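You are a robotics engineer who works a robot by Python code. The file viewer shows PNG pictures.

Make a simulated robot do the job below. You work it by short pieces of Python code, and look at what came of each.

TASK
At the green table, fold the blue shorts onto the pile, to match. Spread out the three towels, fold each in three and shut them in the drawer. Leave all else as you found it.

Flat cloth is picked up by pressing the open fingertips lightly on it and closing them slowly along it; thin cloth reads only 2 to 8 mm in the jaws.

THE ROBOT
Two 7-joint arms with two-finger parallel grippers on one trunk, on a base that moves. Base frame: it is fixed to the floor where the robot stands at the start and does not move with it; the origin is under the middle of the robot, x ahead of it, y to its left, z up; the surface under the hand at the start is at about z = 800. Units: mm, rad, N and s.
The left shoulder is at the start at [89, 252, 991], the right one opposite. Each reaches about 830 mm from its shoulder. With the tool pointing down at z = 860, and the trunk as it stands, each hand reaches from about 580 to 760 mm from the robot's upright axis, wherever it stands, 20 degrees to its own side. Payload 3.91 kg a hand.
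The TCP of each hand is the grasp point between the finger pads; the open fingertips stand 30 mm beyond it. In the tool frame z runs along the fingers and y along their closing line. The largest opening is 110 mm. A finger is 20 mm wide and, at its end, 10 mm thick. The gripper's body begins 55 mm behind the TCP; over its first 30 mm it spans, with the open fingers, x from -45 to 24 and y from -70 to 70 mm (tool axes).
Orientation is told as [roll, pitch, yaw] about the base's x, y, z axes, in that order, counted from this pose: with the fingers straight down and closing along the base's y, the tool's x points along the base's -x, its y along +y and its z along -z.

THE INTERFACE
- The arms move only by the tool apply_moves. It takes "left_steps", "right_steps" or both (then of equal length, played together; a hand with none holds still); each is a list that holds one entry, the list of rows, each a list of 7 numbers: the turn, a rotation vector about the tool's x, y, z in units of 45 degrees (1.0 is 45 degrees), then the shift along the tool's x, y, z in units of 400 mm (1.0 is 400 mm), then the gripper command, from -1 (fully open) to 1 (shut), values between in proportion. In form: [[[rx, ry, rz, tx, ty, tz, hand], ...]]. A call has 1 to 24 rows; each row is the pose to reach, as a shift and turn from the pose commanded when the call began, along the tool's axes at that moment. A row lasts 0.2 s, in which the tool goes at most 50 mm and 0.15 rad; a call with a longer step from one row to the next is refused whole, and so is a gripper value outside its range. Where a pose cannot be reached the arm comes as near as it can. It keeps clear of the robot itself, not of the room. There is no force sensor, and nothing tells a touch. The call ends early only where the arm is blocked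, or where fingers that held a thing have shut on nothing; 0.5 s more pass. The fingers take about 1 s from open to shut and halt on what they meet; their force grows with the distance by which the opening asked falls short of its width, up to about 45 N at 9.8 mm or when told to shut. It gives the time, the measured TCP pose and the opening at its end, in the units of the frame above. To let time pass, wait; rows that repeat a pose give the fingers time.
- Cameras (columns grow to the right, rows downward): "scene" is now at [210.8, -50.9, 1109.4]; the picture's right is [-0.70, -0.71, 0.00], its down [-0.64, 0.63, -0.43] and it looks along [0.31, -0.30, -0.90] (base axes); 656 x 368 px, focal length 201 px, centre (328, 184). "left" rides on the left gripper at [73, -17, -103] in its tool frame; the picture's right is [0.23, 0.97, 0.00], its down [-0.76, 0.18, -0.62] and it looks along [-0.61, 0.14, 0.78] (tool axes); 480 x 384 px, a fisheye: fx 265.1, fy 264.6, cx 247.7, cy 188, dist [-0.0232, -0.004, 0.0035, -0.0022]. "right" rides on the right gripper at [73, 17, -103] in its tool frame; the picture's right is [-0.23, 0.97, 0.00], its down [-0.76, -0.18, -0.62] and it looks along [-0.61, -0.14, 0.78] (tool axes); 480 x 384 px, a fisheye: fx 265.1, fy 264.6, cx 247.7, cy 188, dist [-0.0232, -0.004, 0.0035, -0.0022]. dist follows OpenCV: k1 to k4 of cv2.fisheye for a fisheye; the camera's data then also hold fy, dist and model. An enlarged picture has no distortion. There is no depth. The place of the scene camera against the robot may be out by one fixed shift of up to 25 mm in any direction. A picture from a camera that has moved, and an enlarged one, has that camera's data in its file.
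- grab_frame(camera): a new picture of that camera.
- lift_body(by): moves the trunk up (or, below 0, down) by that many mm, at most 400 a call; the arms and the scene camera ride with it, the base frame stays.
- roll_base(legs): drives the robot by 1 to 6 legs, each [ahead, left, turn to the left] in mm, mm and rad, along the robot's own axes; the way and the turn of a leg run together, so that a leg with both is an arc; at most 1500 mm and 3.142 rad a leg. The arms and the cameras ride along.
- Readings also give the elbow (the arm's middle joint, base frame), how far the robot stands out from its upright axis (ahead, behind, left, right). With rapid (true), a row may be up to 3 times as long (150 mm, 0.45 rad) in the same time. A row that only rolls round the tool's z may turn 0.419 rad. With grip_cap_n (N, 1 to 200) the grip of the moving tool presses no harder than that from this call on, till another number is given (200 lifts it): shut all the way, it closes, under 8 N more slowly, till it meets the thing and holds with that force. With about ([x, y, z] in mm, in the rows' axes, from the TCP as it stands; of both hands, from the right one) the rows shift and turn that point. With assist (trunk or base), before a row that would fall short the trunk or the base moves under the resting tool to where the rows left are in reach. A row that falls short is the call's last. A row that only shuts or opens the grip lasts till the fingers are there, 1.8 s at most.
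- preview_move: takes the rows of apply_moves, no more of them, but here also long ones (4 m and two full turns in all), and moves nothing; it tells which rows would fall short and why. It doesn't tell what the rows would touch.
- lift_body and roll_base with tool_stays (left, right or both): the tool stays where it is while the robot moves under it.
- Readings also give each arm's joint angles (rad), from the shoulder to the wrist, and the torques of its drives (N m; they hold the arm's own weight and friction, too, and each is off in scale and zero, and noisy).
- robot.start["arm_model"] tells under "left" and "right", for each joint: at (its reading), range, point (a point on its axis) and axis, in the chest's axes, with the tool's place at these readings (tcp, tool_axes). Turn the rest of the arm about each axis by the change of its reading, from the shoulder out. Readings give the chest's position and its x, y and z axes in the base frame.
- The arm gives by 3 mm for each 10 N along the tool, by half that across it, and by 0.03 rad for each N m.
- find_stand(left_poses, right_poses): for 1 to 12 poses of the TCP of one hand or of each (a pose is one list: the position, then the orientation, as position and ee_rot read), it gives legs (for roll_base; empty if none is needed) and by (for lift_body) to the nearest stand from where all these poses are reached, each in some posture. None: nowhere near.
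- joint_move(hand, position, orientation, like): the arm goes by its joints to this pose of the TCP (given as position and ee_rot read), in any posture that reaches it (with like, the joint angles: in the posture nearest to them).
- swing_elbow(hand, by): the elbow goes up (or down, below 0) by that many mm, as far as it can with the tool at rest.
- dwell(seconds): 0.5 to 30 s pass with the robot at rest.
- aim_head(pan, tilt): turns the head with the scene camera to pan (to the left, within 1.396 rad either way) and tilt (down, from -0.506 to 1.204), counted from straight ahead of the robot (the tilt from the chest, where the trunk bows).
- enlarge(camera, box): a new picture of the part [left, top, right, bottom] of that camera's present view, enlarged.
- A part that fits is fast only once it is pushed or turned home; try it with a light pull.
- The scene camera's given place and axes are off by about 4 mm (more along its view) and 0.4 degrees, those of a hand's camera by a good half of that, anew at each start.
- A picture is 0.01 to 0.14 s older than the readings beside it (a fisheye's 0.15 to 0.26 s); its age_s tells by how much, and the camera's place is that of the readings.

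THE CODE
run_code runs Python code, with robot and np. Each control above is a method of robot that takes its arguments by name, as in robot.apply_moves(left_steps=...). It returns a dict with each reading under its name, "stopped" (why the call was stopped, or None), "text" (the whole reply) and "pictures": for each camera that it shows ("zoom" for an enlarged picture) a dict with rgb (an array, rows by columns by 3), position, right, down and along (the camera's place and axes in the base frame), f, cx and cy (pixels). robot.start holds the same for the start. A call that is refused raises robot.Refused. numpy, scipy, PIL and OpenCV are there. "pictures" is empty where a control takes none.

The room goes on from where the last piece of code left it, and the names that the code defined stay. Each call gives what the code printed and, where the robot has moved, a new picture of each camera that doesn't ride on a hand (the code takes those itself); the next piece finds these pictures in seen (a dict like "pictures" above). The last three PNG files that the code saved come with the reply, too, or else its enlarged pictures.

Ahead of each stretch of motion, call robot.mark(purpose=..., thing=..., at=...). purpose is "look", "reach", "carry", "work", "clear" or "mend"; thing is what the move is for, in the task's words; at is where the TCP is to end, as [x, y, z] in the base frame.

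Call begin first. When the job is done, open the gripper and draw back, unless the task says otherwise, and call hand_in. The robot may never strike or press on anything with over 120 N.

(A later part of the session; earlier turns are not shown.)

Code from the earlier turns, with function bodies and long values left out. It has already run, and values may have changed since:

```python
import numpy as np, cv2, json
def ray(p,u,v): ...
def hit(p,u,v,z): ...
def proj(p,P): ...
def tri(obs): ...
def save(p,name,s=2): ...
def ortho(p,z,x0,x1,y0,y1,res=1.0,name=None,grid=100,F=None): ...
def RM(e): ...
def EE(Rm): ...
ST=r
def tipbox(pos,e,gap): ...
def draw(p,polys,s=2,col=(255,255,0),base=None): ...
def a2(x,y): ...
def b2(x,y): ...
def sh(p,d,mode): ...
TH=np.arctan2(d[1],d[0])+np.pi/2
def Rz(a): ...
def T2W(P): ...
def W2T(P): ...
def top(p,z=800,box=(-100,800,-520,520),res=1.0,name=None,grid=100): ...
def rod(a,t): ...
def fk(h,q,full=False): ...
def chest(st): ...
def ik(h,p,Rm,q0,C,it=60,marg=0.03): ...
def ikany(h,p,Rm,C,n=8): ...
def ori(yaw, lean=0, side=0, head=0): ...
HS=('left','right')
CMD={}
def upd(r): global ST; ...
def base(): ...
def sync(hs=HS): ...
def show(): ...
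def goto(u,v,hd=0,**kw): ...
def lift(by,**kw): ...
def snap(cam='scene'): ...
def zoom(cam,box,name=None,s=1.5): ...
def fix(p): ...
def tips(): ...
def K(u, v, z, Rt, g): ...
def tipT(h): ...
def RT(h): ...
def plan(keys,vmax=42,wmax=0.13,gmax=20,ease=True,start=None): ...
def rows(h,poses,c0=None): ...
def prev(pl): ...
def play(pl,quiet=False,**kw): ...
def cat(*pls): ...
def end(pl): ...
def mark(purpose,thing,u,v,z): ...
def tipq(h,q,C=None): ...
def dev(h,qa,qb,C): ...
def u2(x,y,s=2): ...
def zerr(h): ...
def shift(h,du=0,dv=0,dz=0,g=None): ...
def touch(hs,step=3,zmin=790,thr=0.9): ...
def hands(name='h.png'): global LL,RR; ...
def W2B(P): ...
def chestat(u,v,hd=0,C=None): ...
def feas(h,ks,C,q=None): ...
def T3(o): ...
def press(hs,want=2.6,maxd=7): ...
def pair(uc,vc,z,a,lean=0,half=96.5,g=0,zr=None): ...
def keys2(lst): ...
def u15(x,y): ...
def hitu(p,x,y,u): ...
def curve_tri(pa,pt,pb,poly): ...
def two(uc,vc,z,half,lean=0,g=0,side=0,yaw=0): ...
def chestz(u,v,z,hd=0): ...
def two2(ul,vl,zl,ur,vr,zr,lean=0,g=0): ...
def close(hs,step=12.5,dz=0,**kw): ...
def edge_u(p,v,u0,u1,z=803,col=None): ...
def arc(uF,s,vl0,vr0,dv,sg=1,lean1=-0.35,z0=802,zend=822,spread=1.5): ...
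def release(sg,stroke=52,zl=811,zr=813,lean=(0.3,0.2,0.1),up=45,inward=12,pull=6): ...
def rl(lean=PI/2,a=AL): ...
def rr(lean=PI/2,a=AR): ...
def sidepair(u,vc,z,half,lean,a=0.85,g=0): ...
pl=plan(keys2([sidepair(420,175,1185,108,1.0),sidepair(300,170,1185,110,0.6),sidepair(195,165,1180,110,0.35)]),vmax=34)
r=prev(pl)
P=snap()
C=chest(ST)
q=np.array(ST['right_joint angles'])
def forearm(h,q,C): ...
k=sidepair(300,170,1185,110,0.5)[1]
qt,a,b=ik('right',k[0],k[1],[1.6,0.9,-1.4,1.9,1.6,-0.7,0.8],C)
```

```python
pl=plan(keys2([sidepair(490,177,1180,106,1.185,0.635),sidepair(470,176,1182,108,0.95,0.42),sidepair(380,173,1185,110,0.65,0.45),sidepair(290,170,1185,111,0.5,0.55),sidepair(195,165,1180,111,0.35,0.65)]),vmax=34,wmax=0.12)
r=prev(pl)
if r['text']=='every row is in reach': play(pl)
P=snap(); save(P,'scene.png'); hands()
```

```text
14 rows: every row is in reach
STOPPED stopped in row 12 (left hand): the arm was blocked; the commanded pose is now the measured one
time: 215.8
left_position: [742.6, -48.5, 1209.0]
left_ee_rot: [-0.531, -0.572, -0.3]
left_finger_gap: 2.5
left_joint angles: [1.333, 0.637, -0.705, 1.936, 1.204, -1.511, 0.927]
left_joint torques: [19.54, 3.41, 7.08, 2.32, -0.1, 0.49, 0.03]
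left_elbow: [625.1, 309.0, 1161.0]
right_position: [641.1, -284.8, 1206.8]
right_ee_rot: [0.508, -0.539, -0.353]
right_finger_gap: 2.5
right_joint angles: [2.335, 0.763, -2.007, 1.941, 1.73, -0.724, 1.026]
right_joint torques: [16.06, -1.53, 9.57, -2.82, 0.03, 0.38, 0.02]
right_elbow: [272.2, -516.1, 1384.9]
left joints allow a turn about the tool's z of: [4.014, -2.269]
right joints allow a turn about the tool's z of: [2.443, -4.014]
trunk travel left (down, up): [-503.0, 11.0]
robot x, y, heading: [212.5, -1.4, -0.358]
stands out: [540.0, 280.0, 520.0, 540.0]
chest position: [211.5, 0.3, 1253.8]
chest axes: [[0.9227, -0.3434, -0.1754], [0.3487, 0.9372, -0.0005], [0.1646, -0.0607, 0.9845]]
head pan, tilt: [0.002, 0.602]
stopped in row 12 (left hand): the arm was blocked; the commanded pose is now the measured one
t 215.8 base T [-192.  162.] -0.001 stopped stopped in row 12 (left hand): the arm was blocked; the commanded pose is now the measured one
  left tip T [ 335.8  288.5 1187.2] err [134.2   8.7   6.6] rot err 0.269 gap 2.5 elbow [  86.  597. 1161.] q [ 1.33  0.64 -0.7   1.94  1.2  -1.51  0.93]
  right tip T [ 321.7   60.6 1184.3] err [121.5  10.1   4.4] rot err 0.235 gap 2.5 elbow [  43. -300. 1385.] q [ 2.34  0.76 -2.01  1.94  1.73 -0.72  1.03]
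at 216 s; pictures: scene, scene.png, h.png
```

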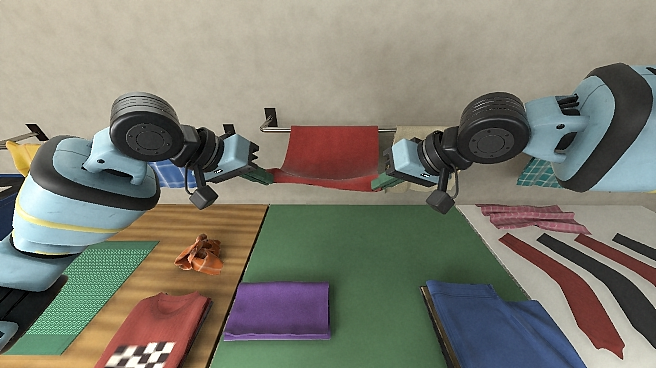

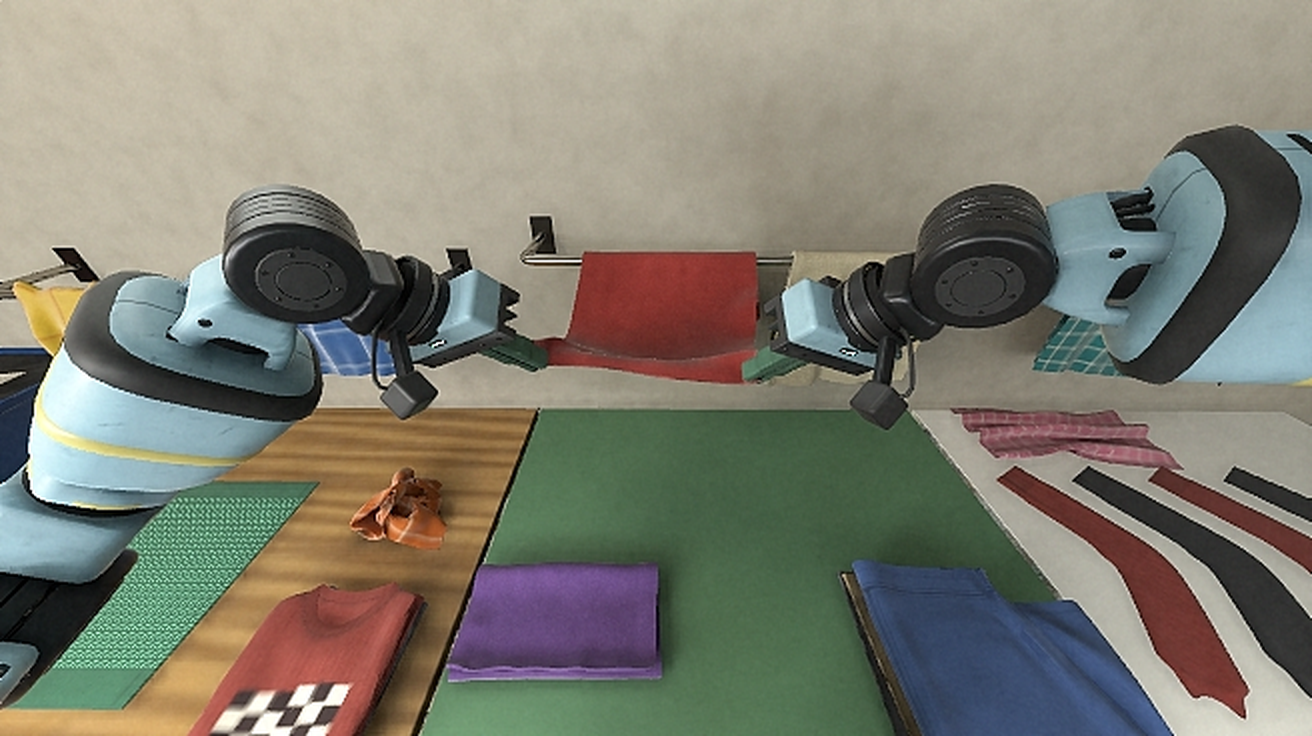

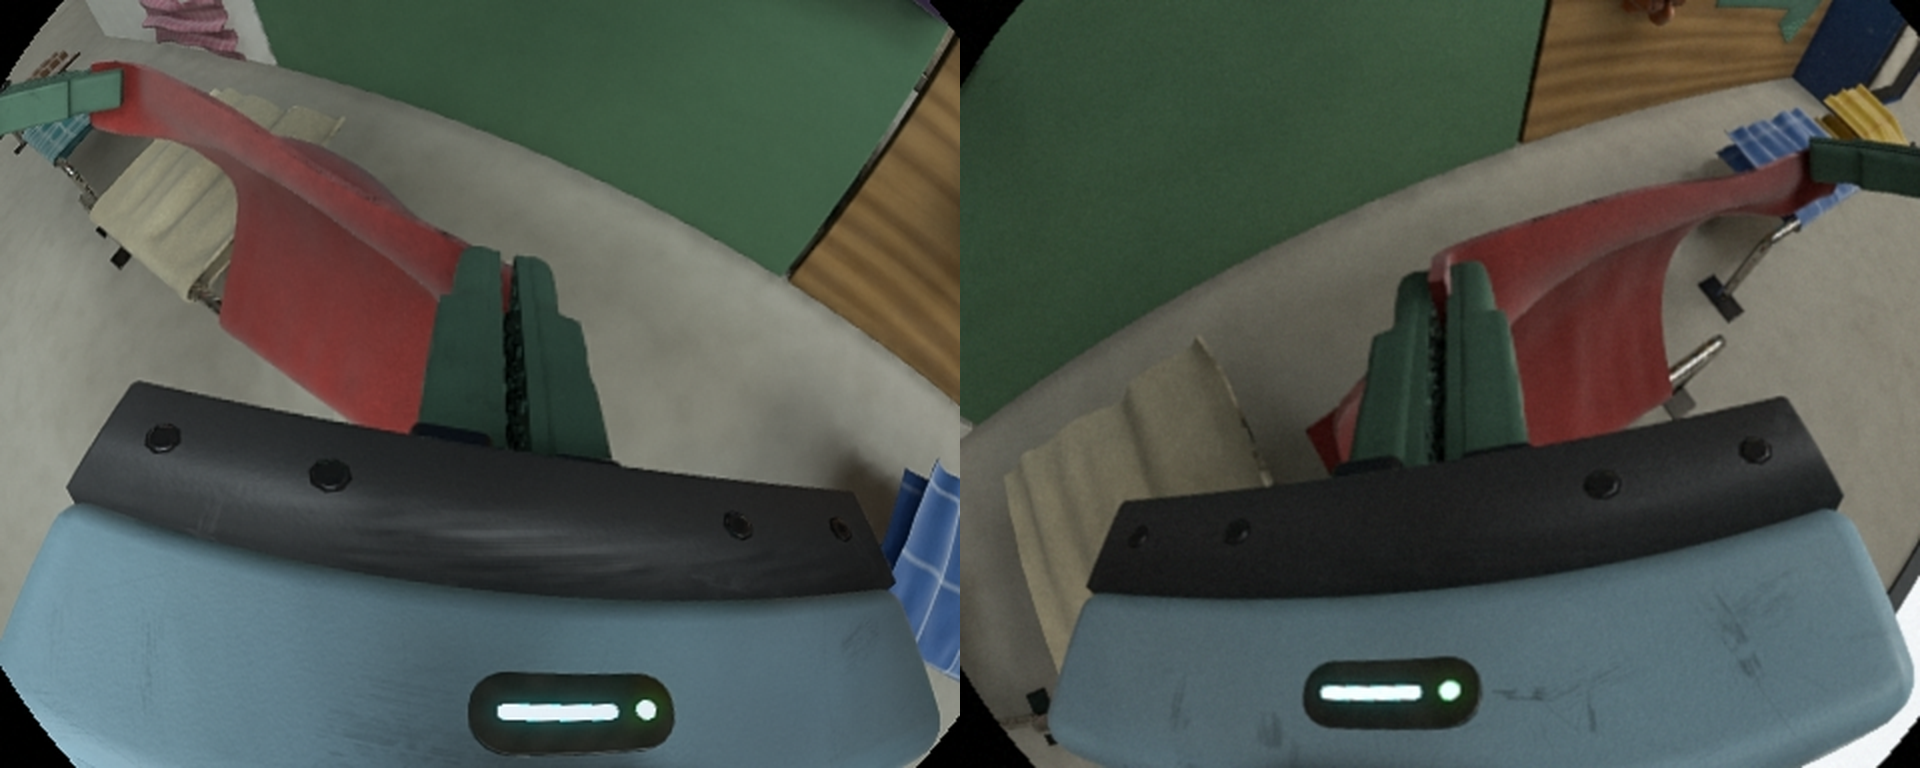

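```python
sync(); CMD['left'][2]=CMD['right'][2]=0.
Z=zoom('scene',[260,115,400,200],'z.png',2)
ZL=zoom('left',[90,20,300,230],'z2.png',2)
ZR=zoom('right',[150,60,470,240],'z3.png',2)
```

```text
at 219 s; pictures: z.png, z2.png, z3.png
```

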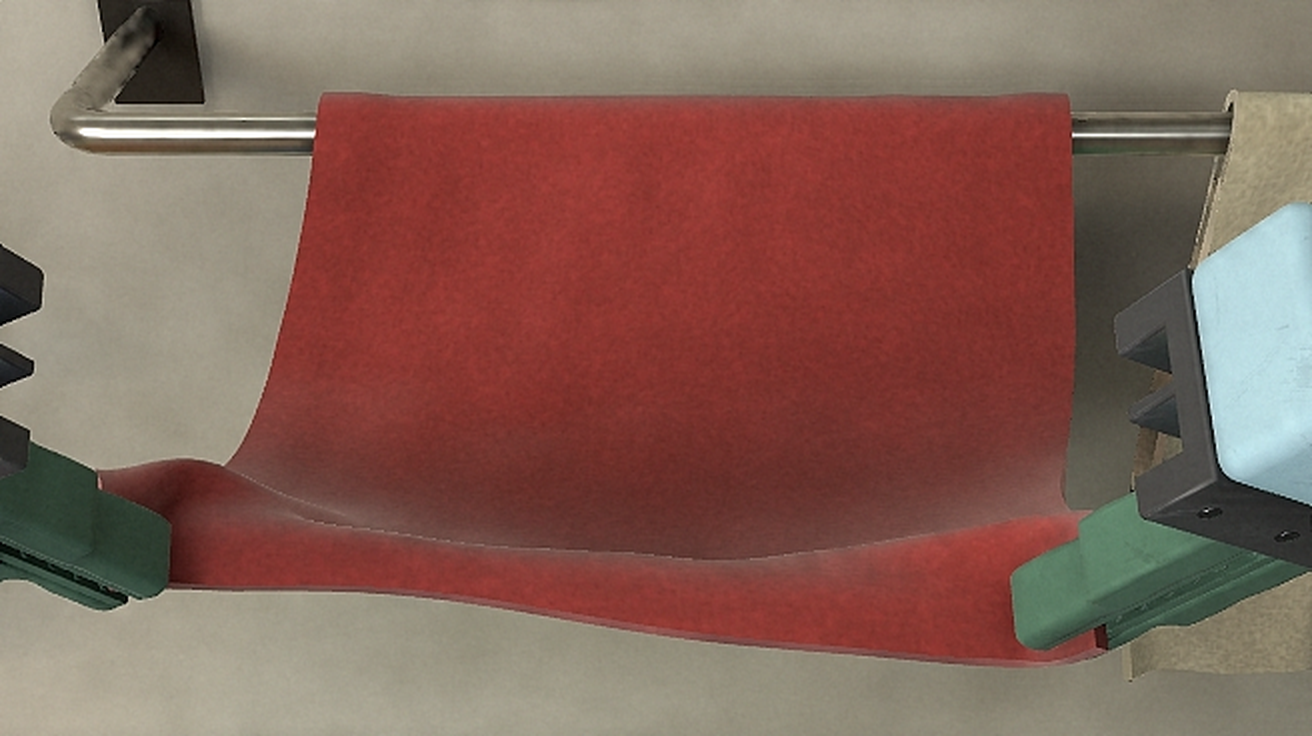

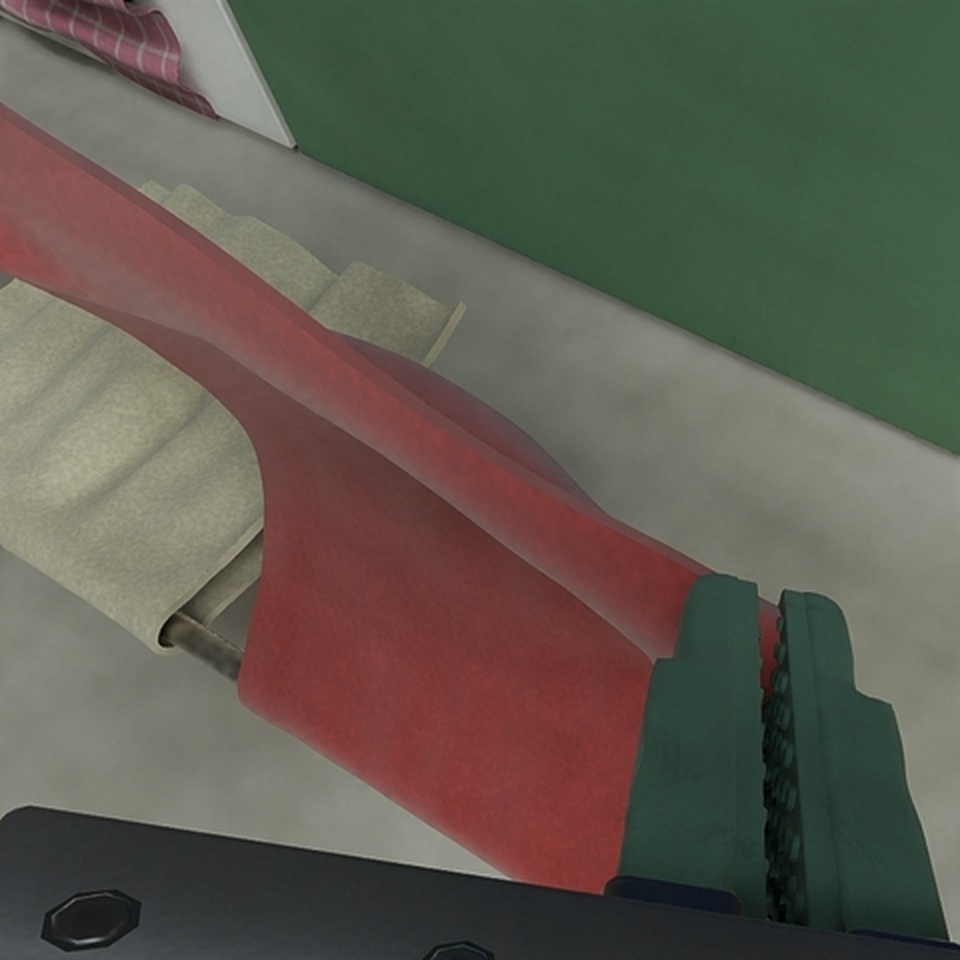

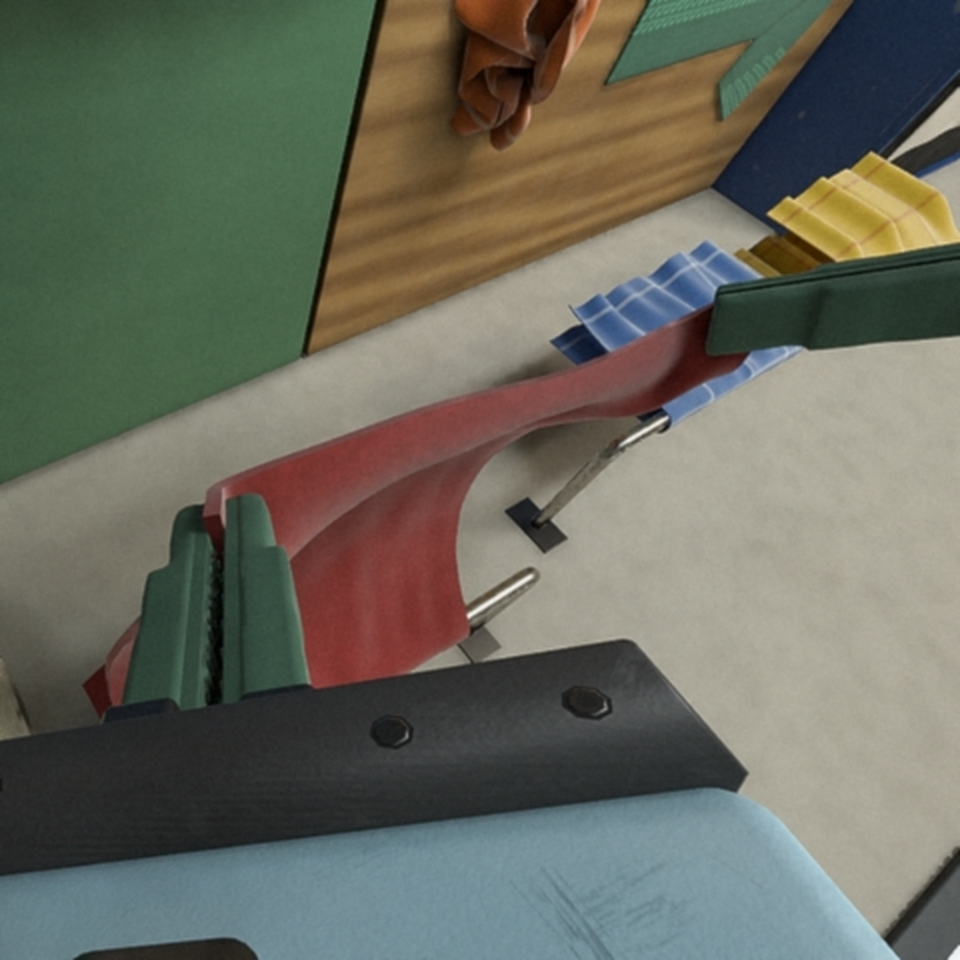

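```python
import inspect
show()
p=snap('scene'); save(p,'s.png'); hands()
```

```text
t 215.8 base T [-192.  162.] -0.001 stopped stopped in row 12 (left hand): the arm was blocked; the commanded pose is now the measured one
  left tip T [ 335.8  288.5 1187.2] err [0. 0. 0.] rot err 0.0 gap 2.5 elbow [  86.  597. 1161.] q [ 1.33  0.64 -0.7   1.94  1.2  -1.51  0.93]
  right tip T [ 321.7   60.6 1184.3] err [0. 0. 0.] rot err 0.0 gap 2.5 elbow [  43. -300. 1385.] q [ 2.34  0.76 -2.01  1.94  1.73 -0.72  1.03]
at 222 s; pictures: s.png, h.png
```

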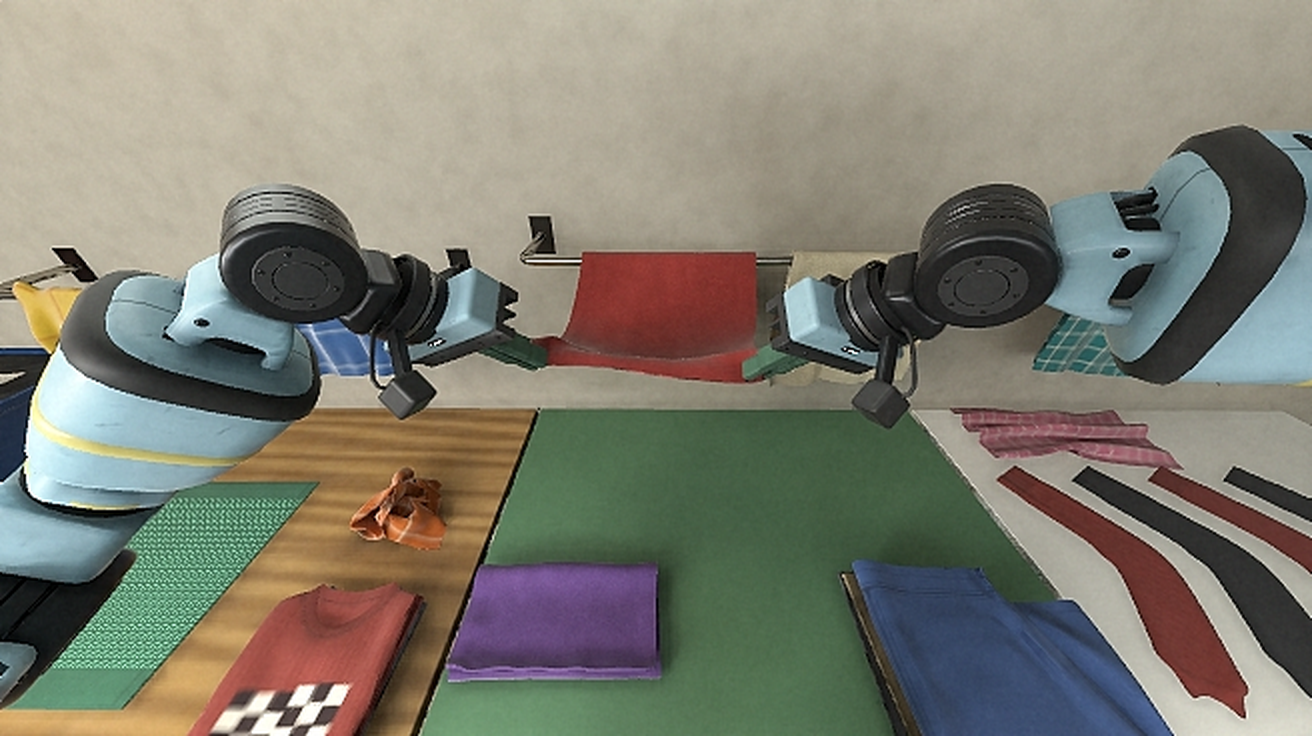

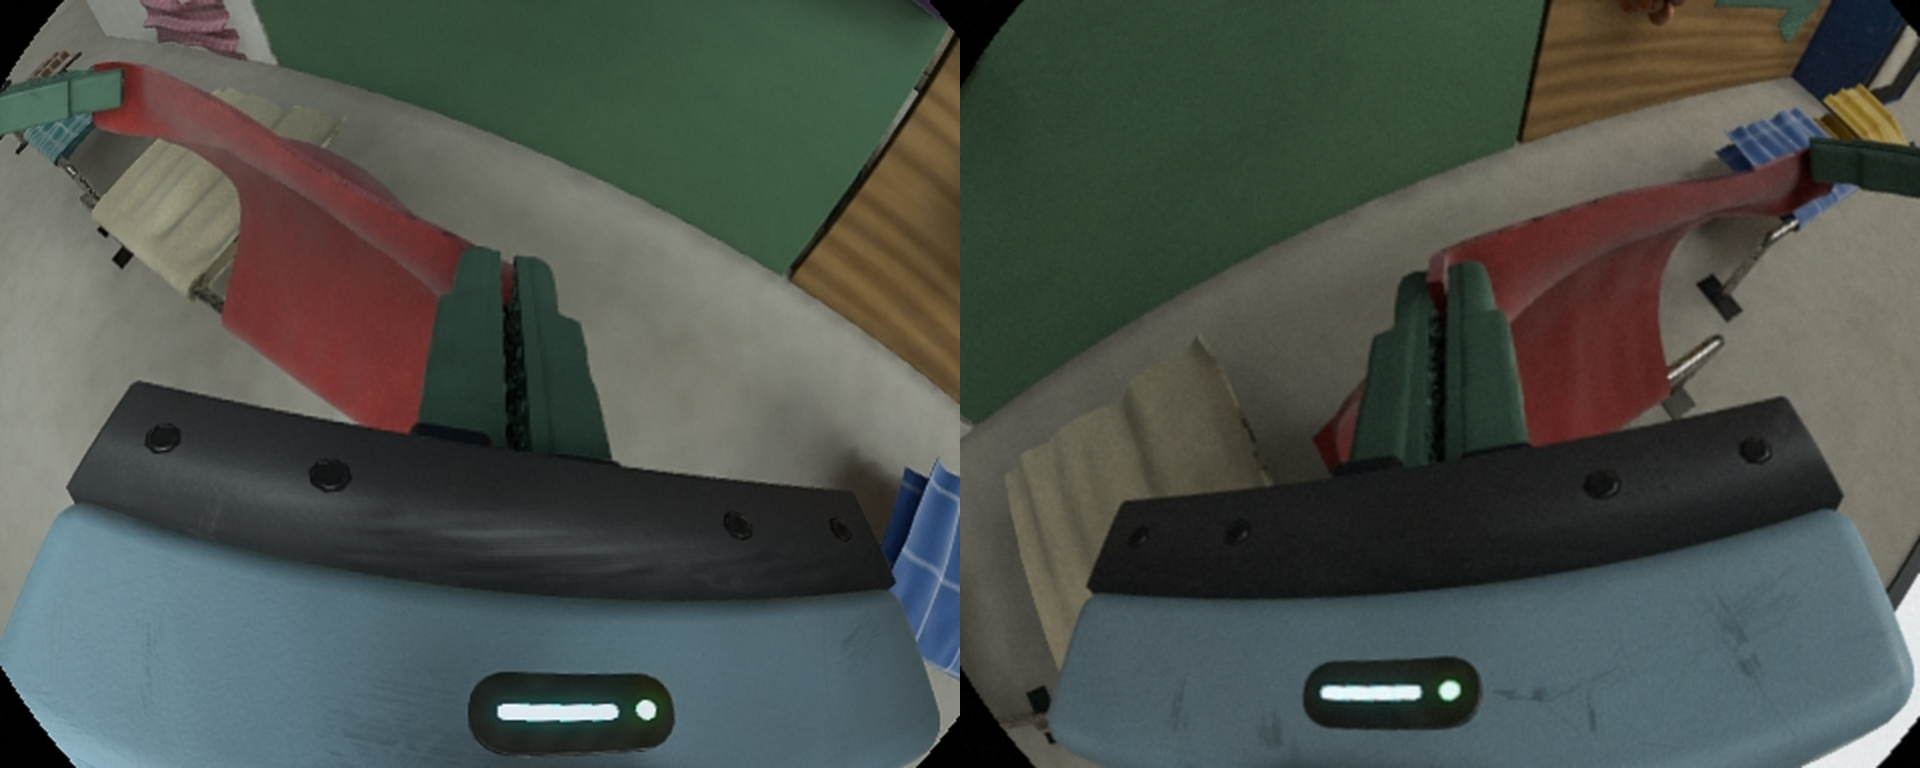

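```python
sync()
for h in HS: CMD[h][2]=0.
mark('carry','red towel',215,150,1190)
pl=plan(keys2([sidepair(285,168,1190,113,0.55,0.52),sidepair(255,160,1192,113,0.5,0.52)]),vmax=20)
r=prev(pl)
if r['text']=='every row is in reach':
    play(pl)
    print(ST['left_joint torques'] if 'left_joint torques' in ST else [k for k in ST])
    p=snap('scene'); save(p,'s.png'); hands()
```

```text
6 rows: every row is in reach
t 223.5 base T [-192.  162.] -0.001 stopped None
  left tip T [ 250.1  273.  1195.1] err [-5.2  0.1  2.9] rot err 0.012 gap 2.5 elbow [  80.  607. 1163.] q [ 1.33  0.67 -0.67  2.16  1.31 -1.61  1.11]
  right tip T [ 250.4   45.9 1194.9] err [-4.8 -1.2  2.8] rot err 0.013 gap 2.5 elbow [   6. -331. 1388.] q [ 2.44  0.89 -2.02  2.16  1.73 -0.77  1.12]
[16.46, 2.17, 6.14, 0.12, -0.2, 0.5, 0.08]
at 224 s; pictures: scene, s.png, h.png
```

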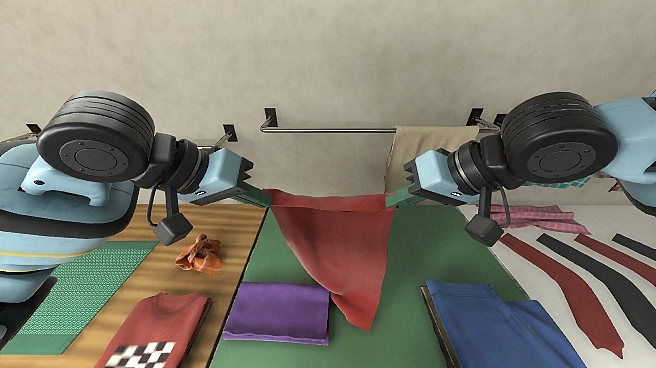

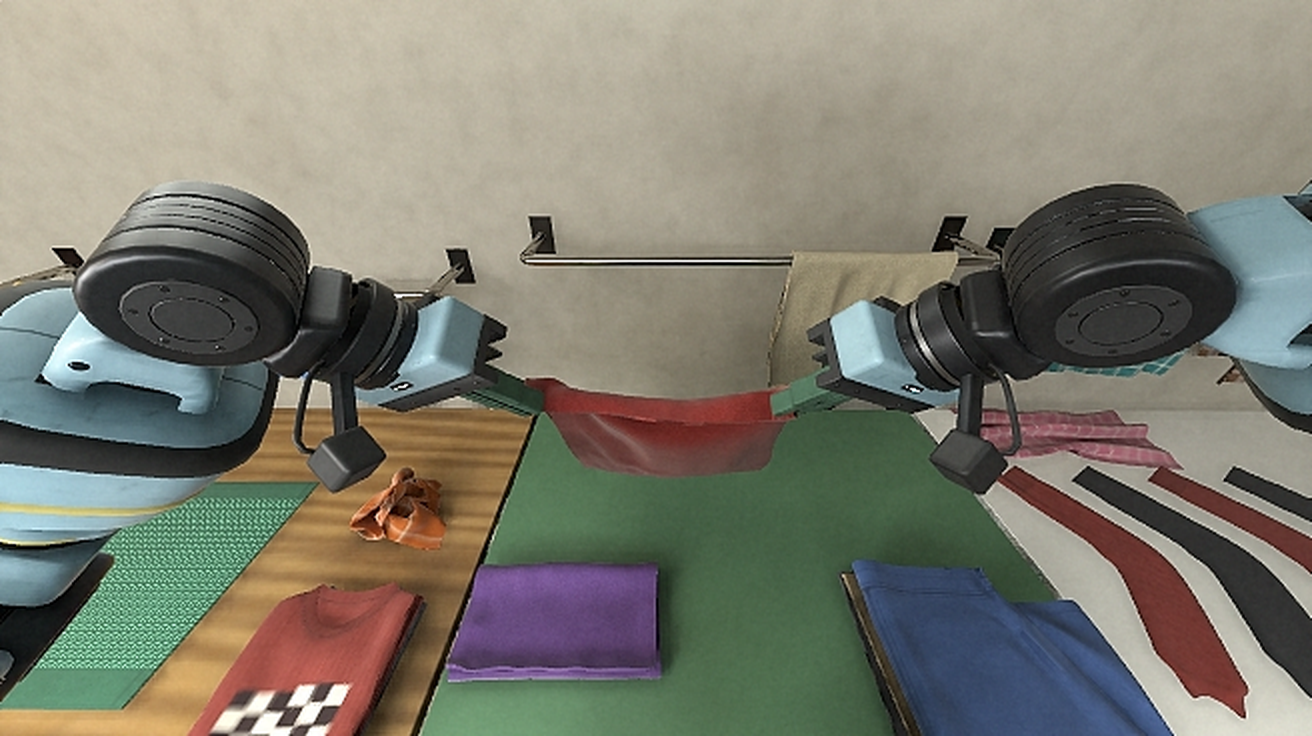

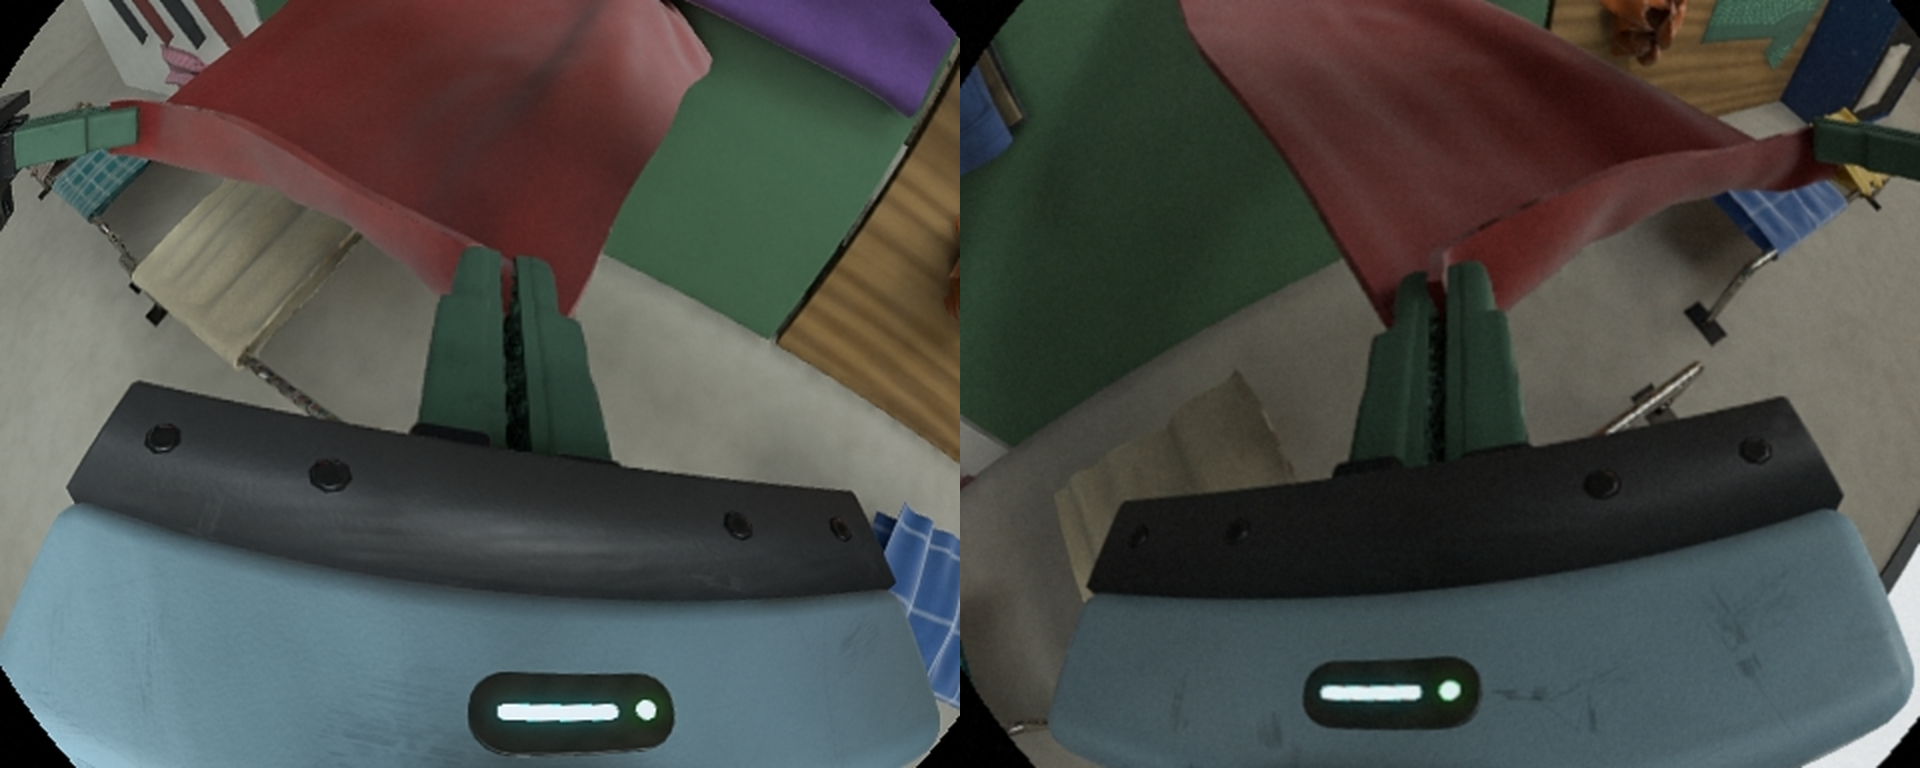

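```python
p=snap('scene'); save(p,'s.png'); z=zoom('scene',[200,170,460,368],'z.png'); hands()
```

```text
at 227 s; pictures: s.png, z.png, h.png
```

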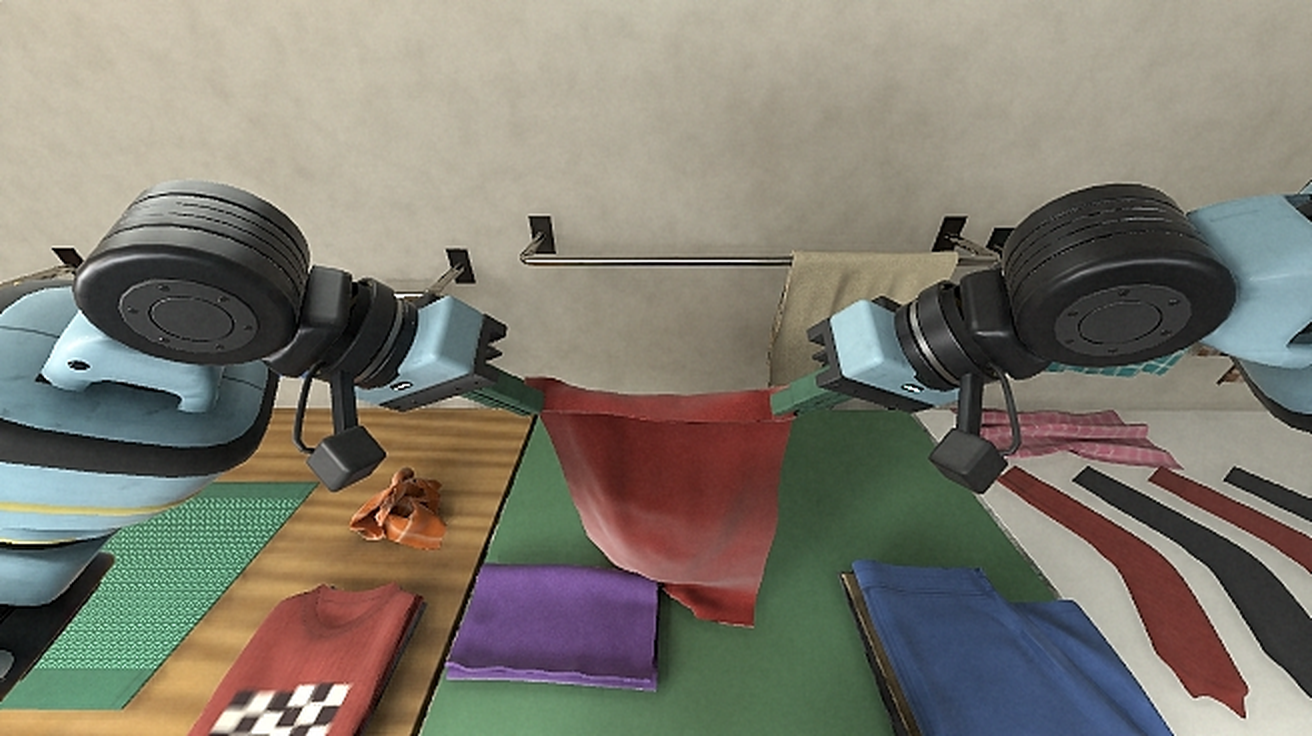

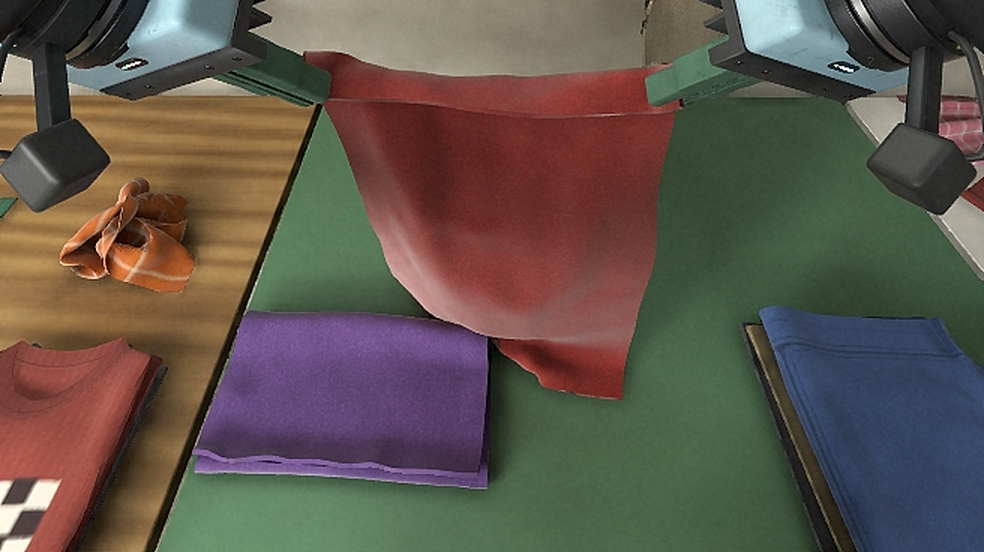

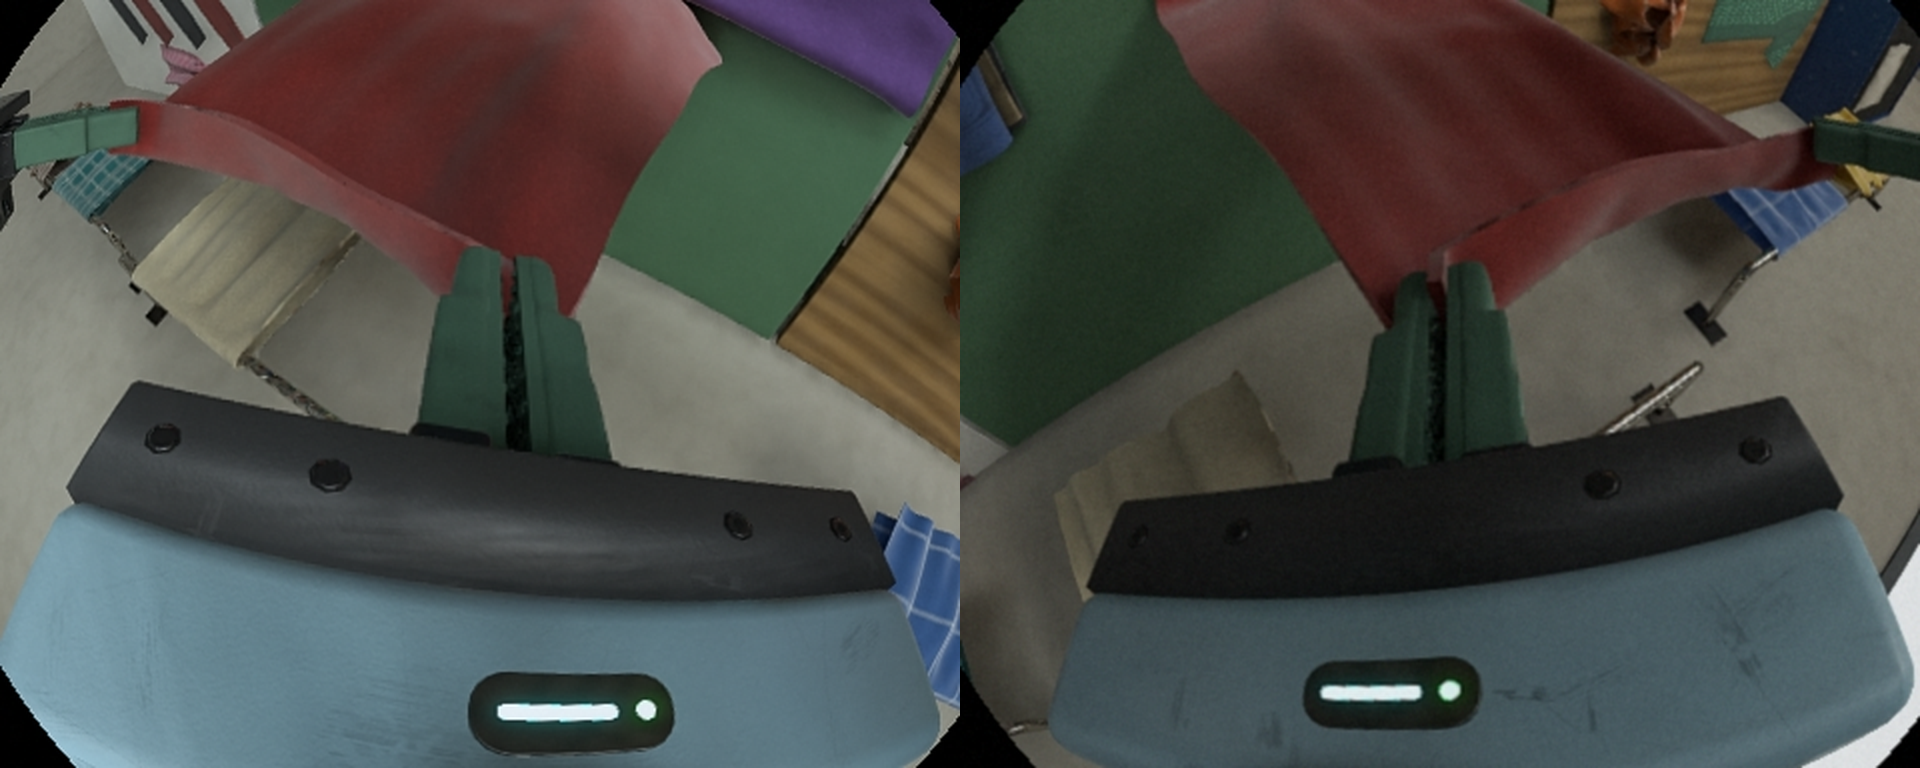

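```python
p=snap('scene')
z1=zoom('scene',[200,240,480,368])
top(z1,812,(100,400,-250,480),res=0.6,name='t.png',grid=50)
top(z1,835,(100,400,-250,480),res=0.6,name='t2.png',grid=50)
print(z1['position'],W2T(z1['position']))
```

```text
[ 355.6  -56.2 1435.5] [ -39.00613353  160.5550246  1435.5       ]
at 227 s; pictures: t.png, t2.png
```

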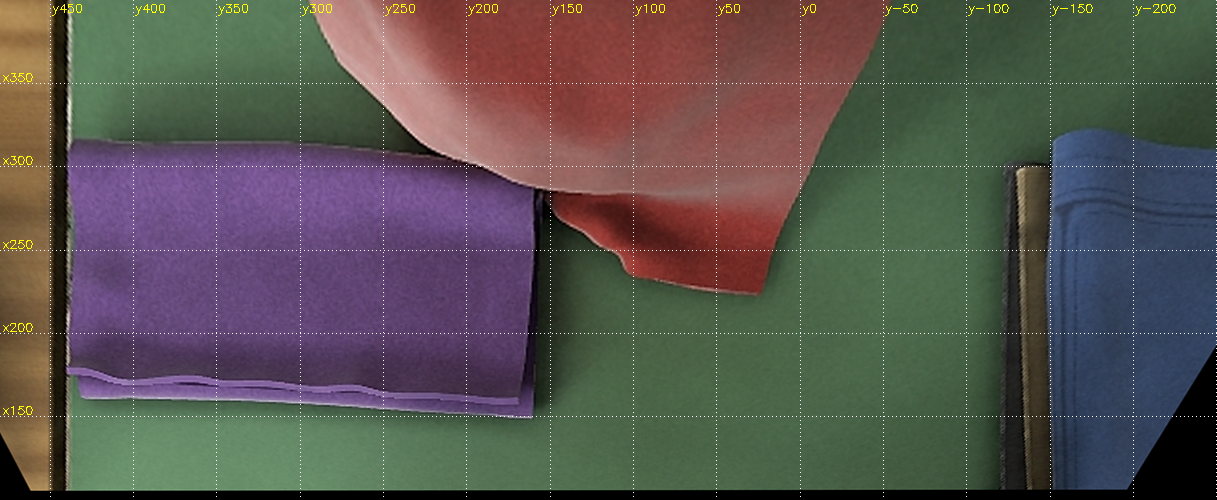

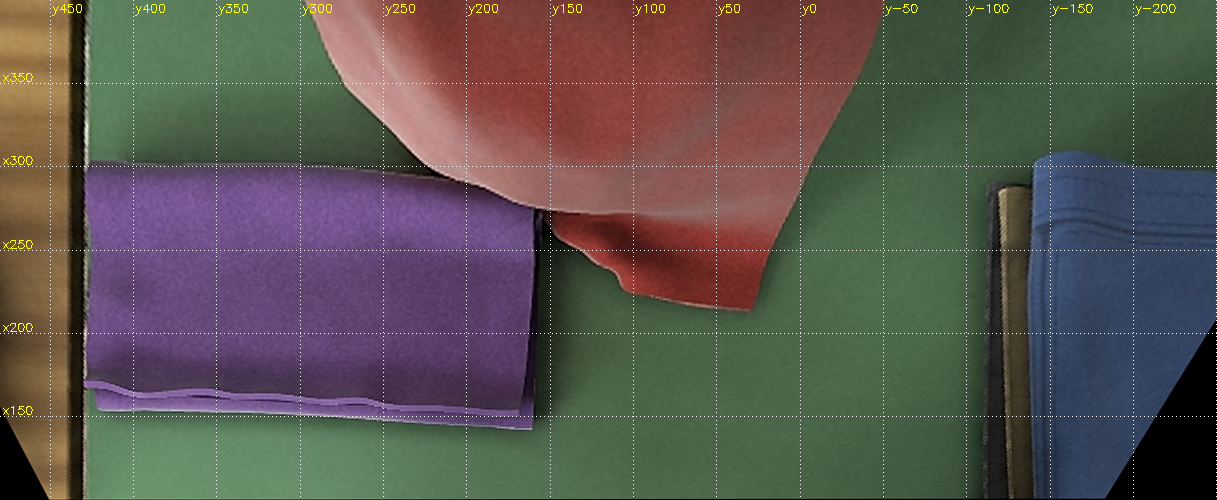

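```python
show()
mark('carry','red towel',450,20,1302)
pl=plan(keys2([sidepair(300,160,1245,114,0.58,0.52),sidepair(400,161,1295,115,0.7,0.52),sidepair(480,162,1303,115,0.78,0.52)]),vmax=30)
r=prev(pl)
if r['text']=='every row is in reach':
    play(pl)
    p=snap('scene'); save(p,'s.png'); hands()
```

```text
t 223.5 base T [-192.  162.] -0.001 stopped None
  left tip T [ 250.1  273.  1195.1] err [-5.2  0.1  2.9] rot err 0.012 gap 2.5 elbow [  80.  607. 1163.] q [ 1.33  0.67 -0.67  2.16  1.31 -1.61  1.11]
  right tip T [ 250.4   45.9 1194.9] err [-4.8 -1.2  2.8] rot err 0.013 gap 2.5 elbow [   6. -331. 1388.] q [ 2.44  0.89 -2.02  2.16  1.73 -0.77  1.12]
10 rows: every row is in reach
t 229.3 base T [-192.  162.] -0.001 stopped None
  left tip T [ 473.5  276.9 1308.1] err [-6.6 -0.2  5. ] rot err 0.007 gap 2.5 elbow [ 139.  517. 1247.] q [ 1.66  0.37 -0.73  1.26  1.15 -1.39  0.47]
  right tip T [ 474.1   46.3 1308.3] err [-6.1 -0.8  5.1] rot err 0.011 gap 2.5 elbow [  89. -236. 1386.] q [ 2.24  0.54 -1.82  1.26  1.96 -0.8   0.48]
at 230 s; pictures: scene, s.png, h.png
```

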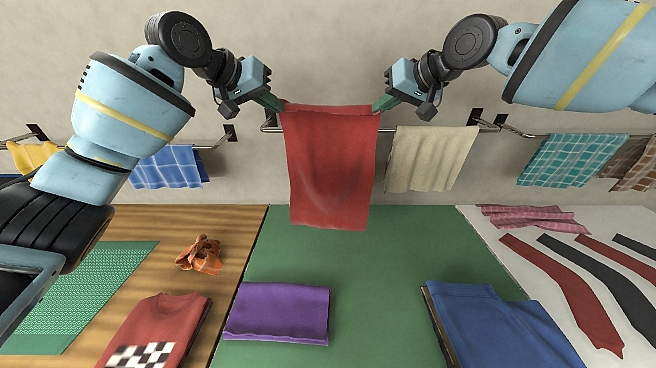

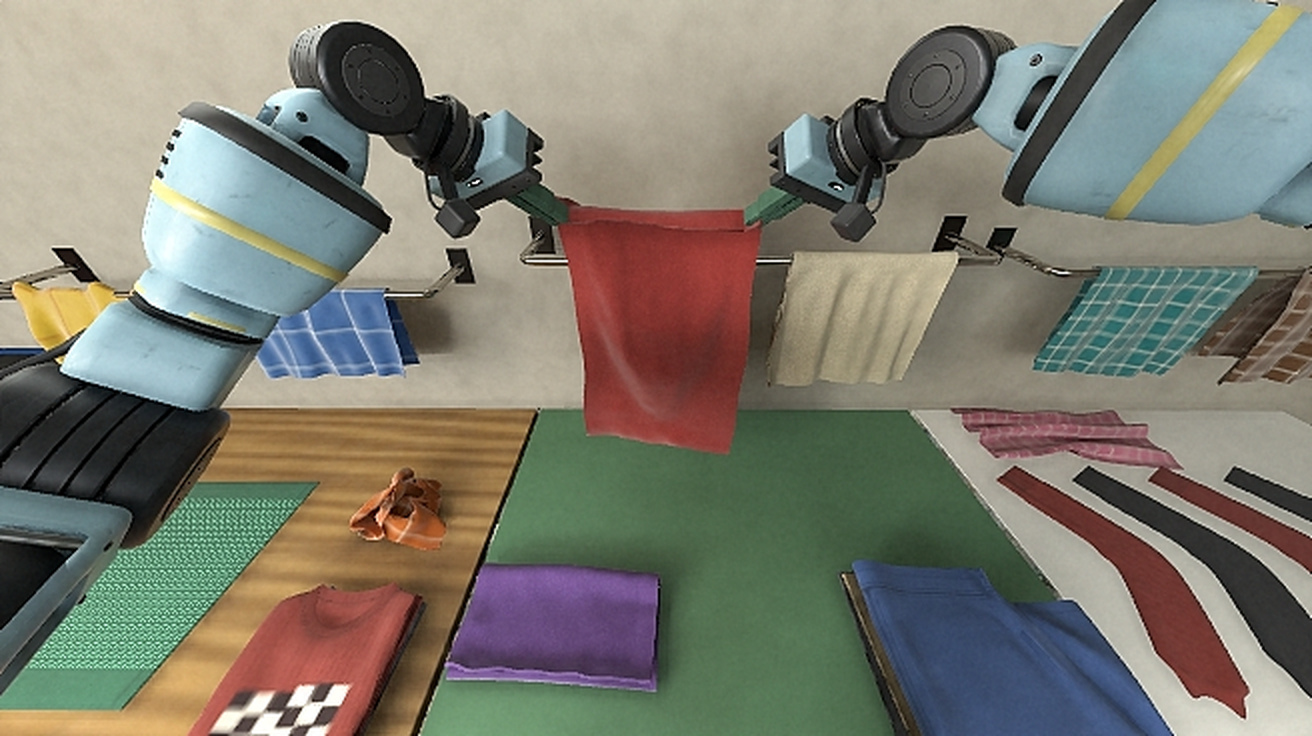

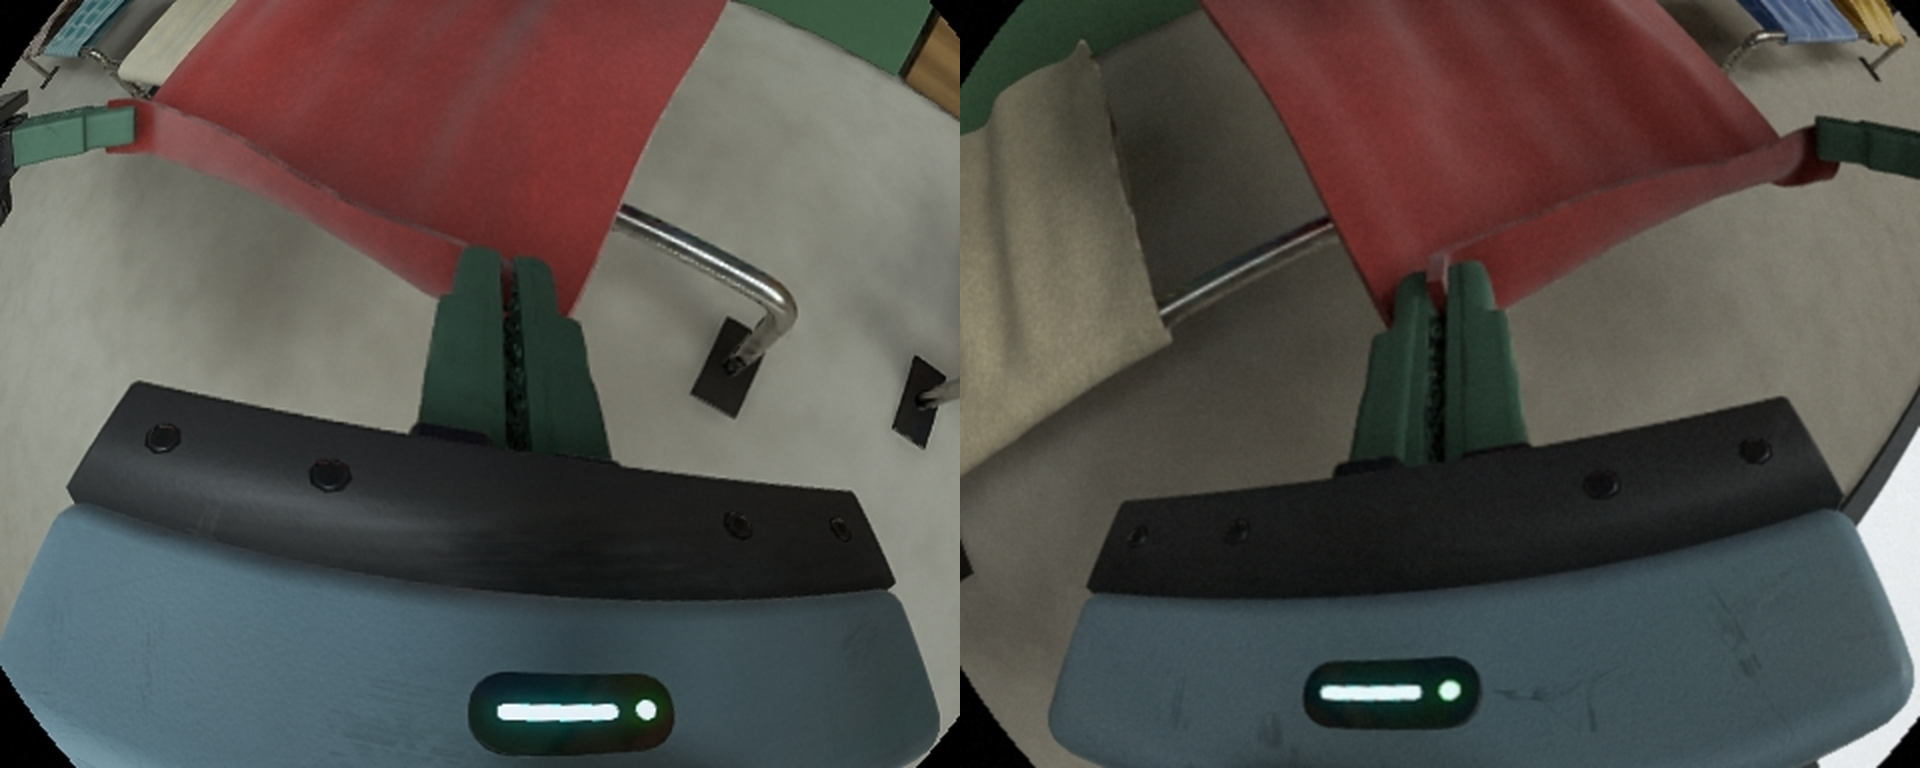

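```python
sync()
goto(-222,24); show()
sync()
def sp2(u,vc,z,half,lean,al,ar,g=0,dzr=2): return K(u,vc+half,z,ori(0,lean,-al),g),K(u,vc-half,z+dzr,ori(0,lean,ar),g)
vc=24
A=plan(keys2([sp2(515,vc,1305,116,.8,.52,.52)]),vmax=22)
B=plan(keys2([sp2(500,vc,1280,116,.72,.52,.52),sp2(440,vc,1246,116,.6,.52,.52),sp2(330,vc,1135,116,.45,.52,.5),sp2(205,vc,998,116,.3,.55,.46),sp2(105,vc,892,116,.18,.58,.44),sp2(58,vc,842,116,.1,.6,.42),sp2(24,vc,815,117,.02,.6,.42)]),start=end(A))
r=prev(cat(A,B))
p=snap('scene'); save(p,'s.png')
```

```text
leg [ -30. -138.] 0.001 took 5.0 None
t 234.3 base T [-222.   25.] -0.0 stopped None
  left tip T [ 444.   139.7 1308.3] err [0. 0. 0.] rot err 0.003 gap 2.5 elbow [ 109.  380. 1247.] q [ 1.66  0.37 -0.73  1.26  1.15 -1.39  0.47]
  right tip T [ 444.6  -91.  1308.1] err [0. 0. 0.] rot err 0.001 gap 2.5 elbow [  59. -373. 1386.] q [ 2.24  0.54 -1.82  1.26  1.96 -0.8   0.48]
23 rows: every row is in reach
at 234 s; pictures: scene, s.png
```

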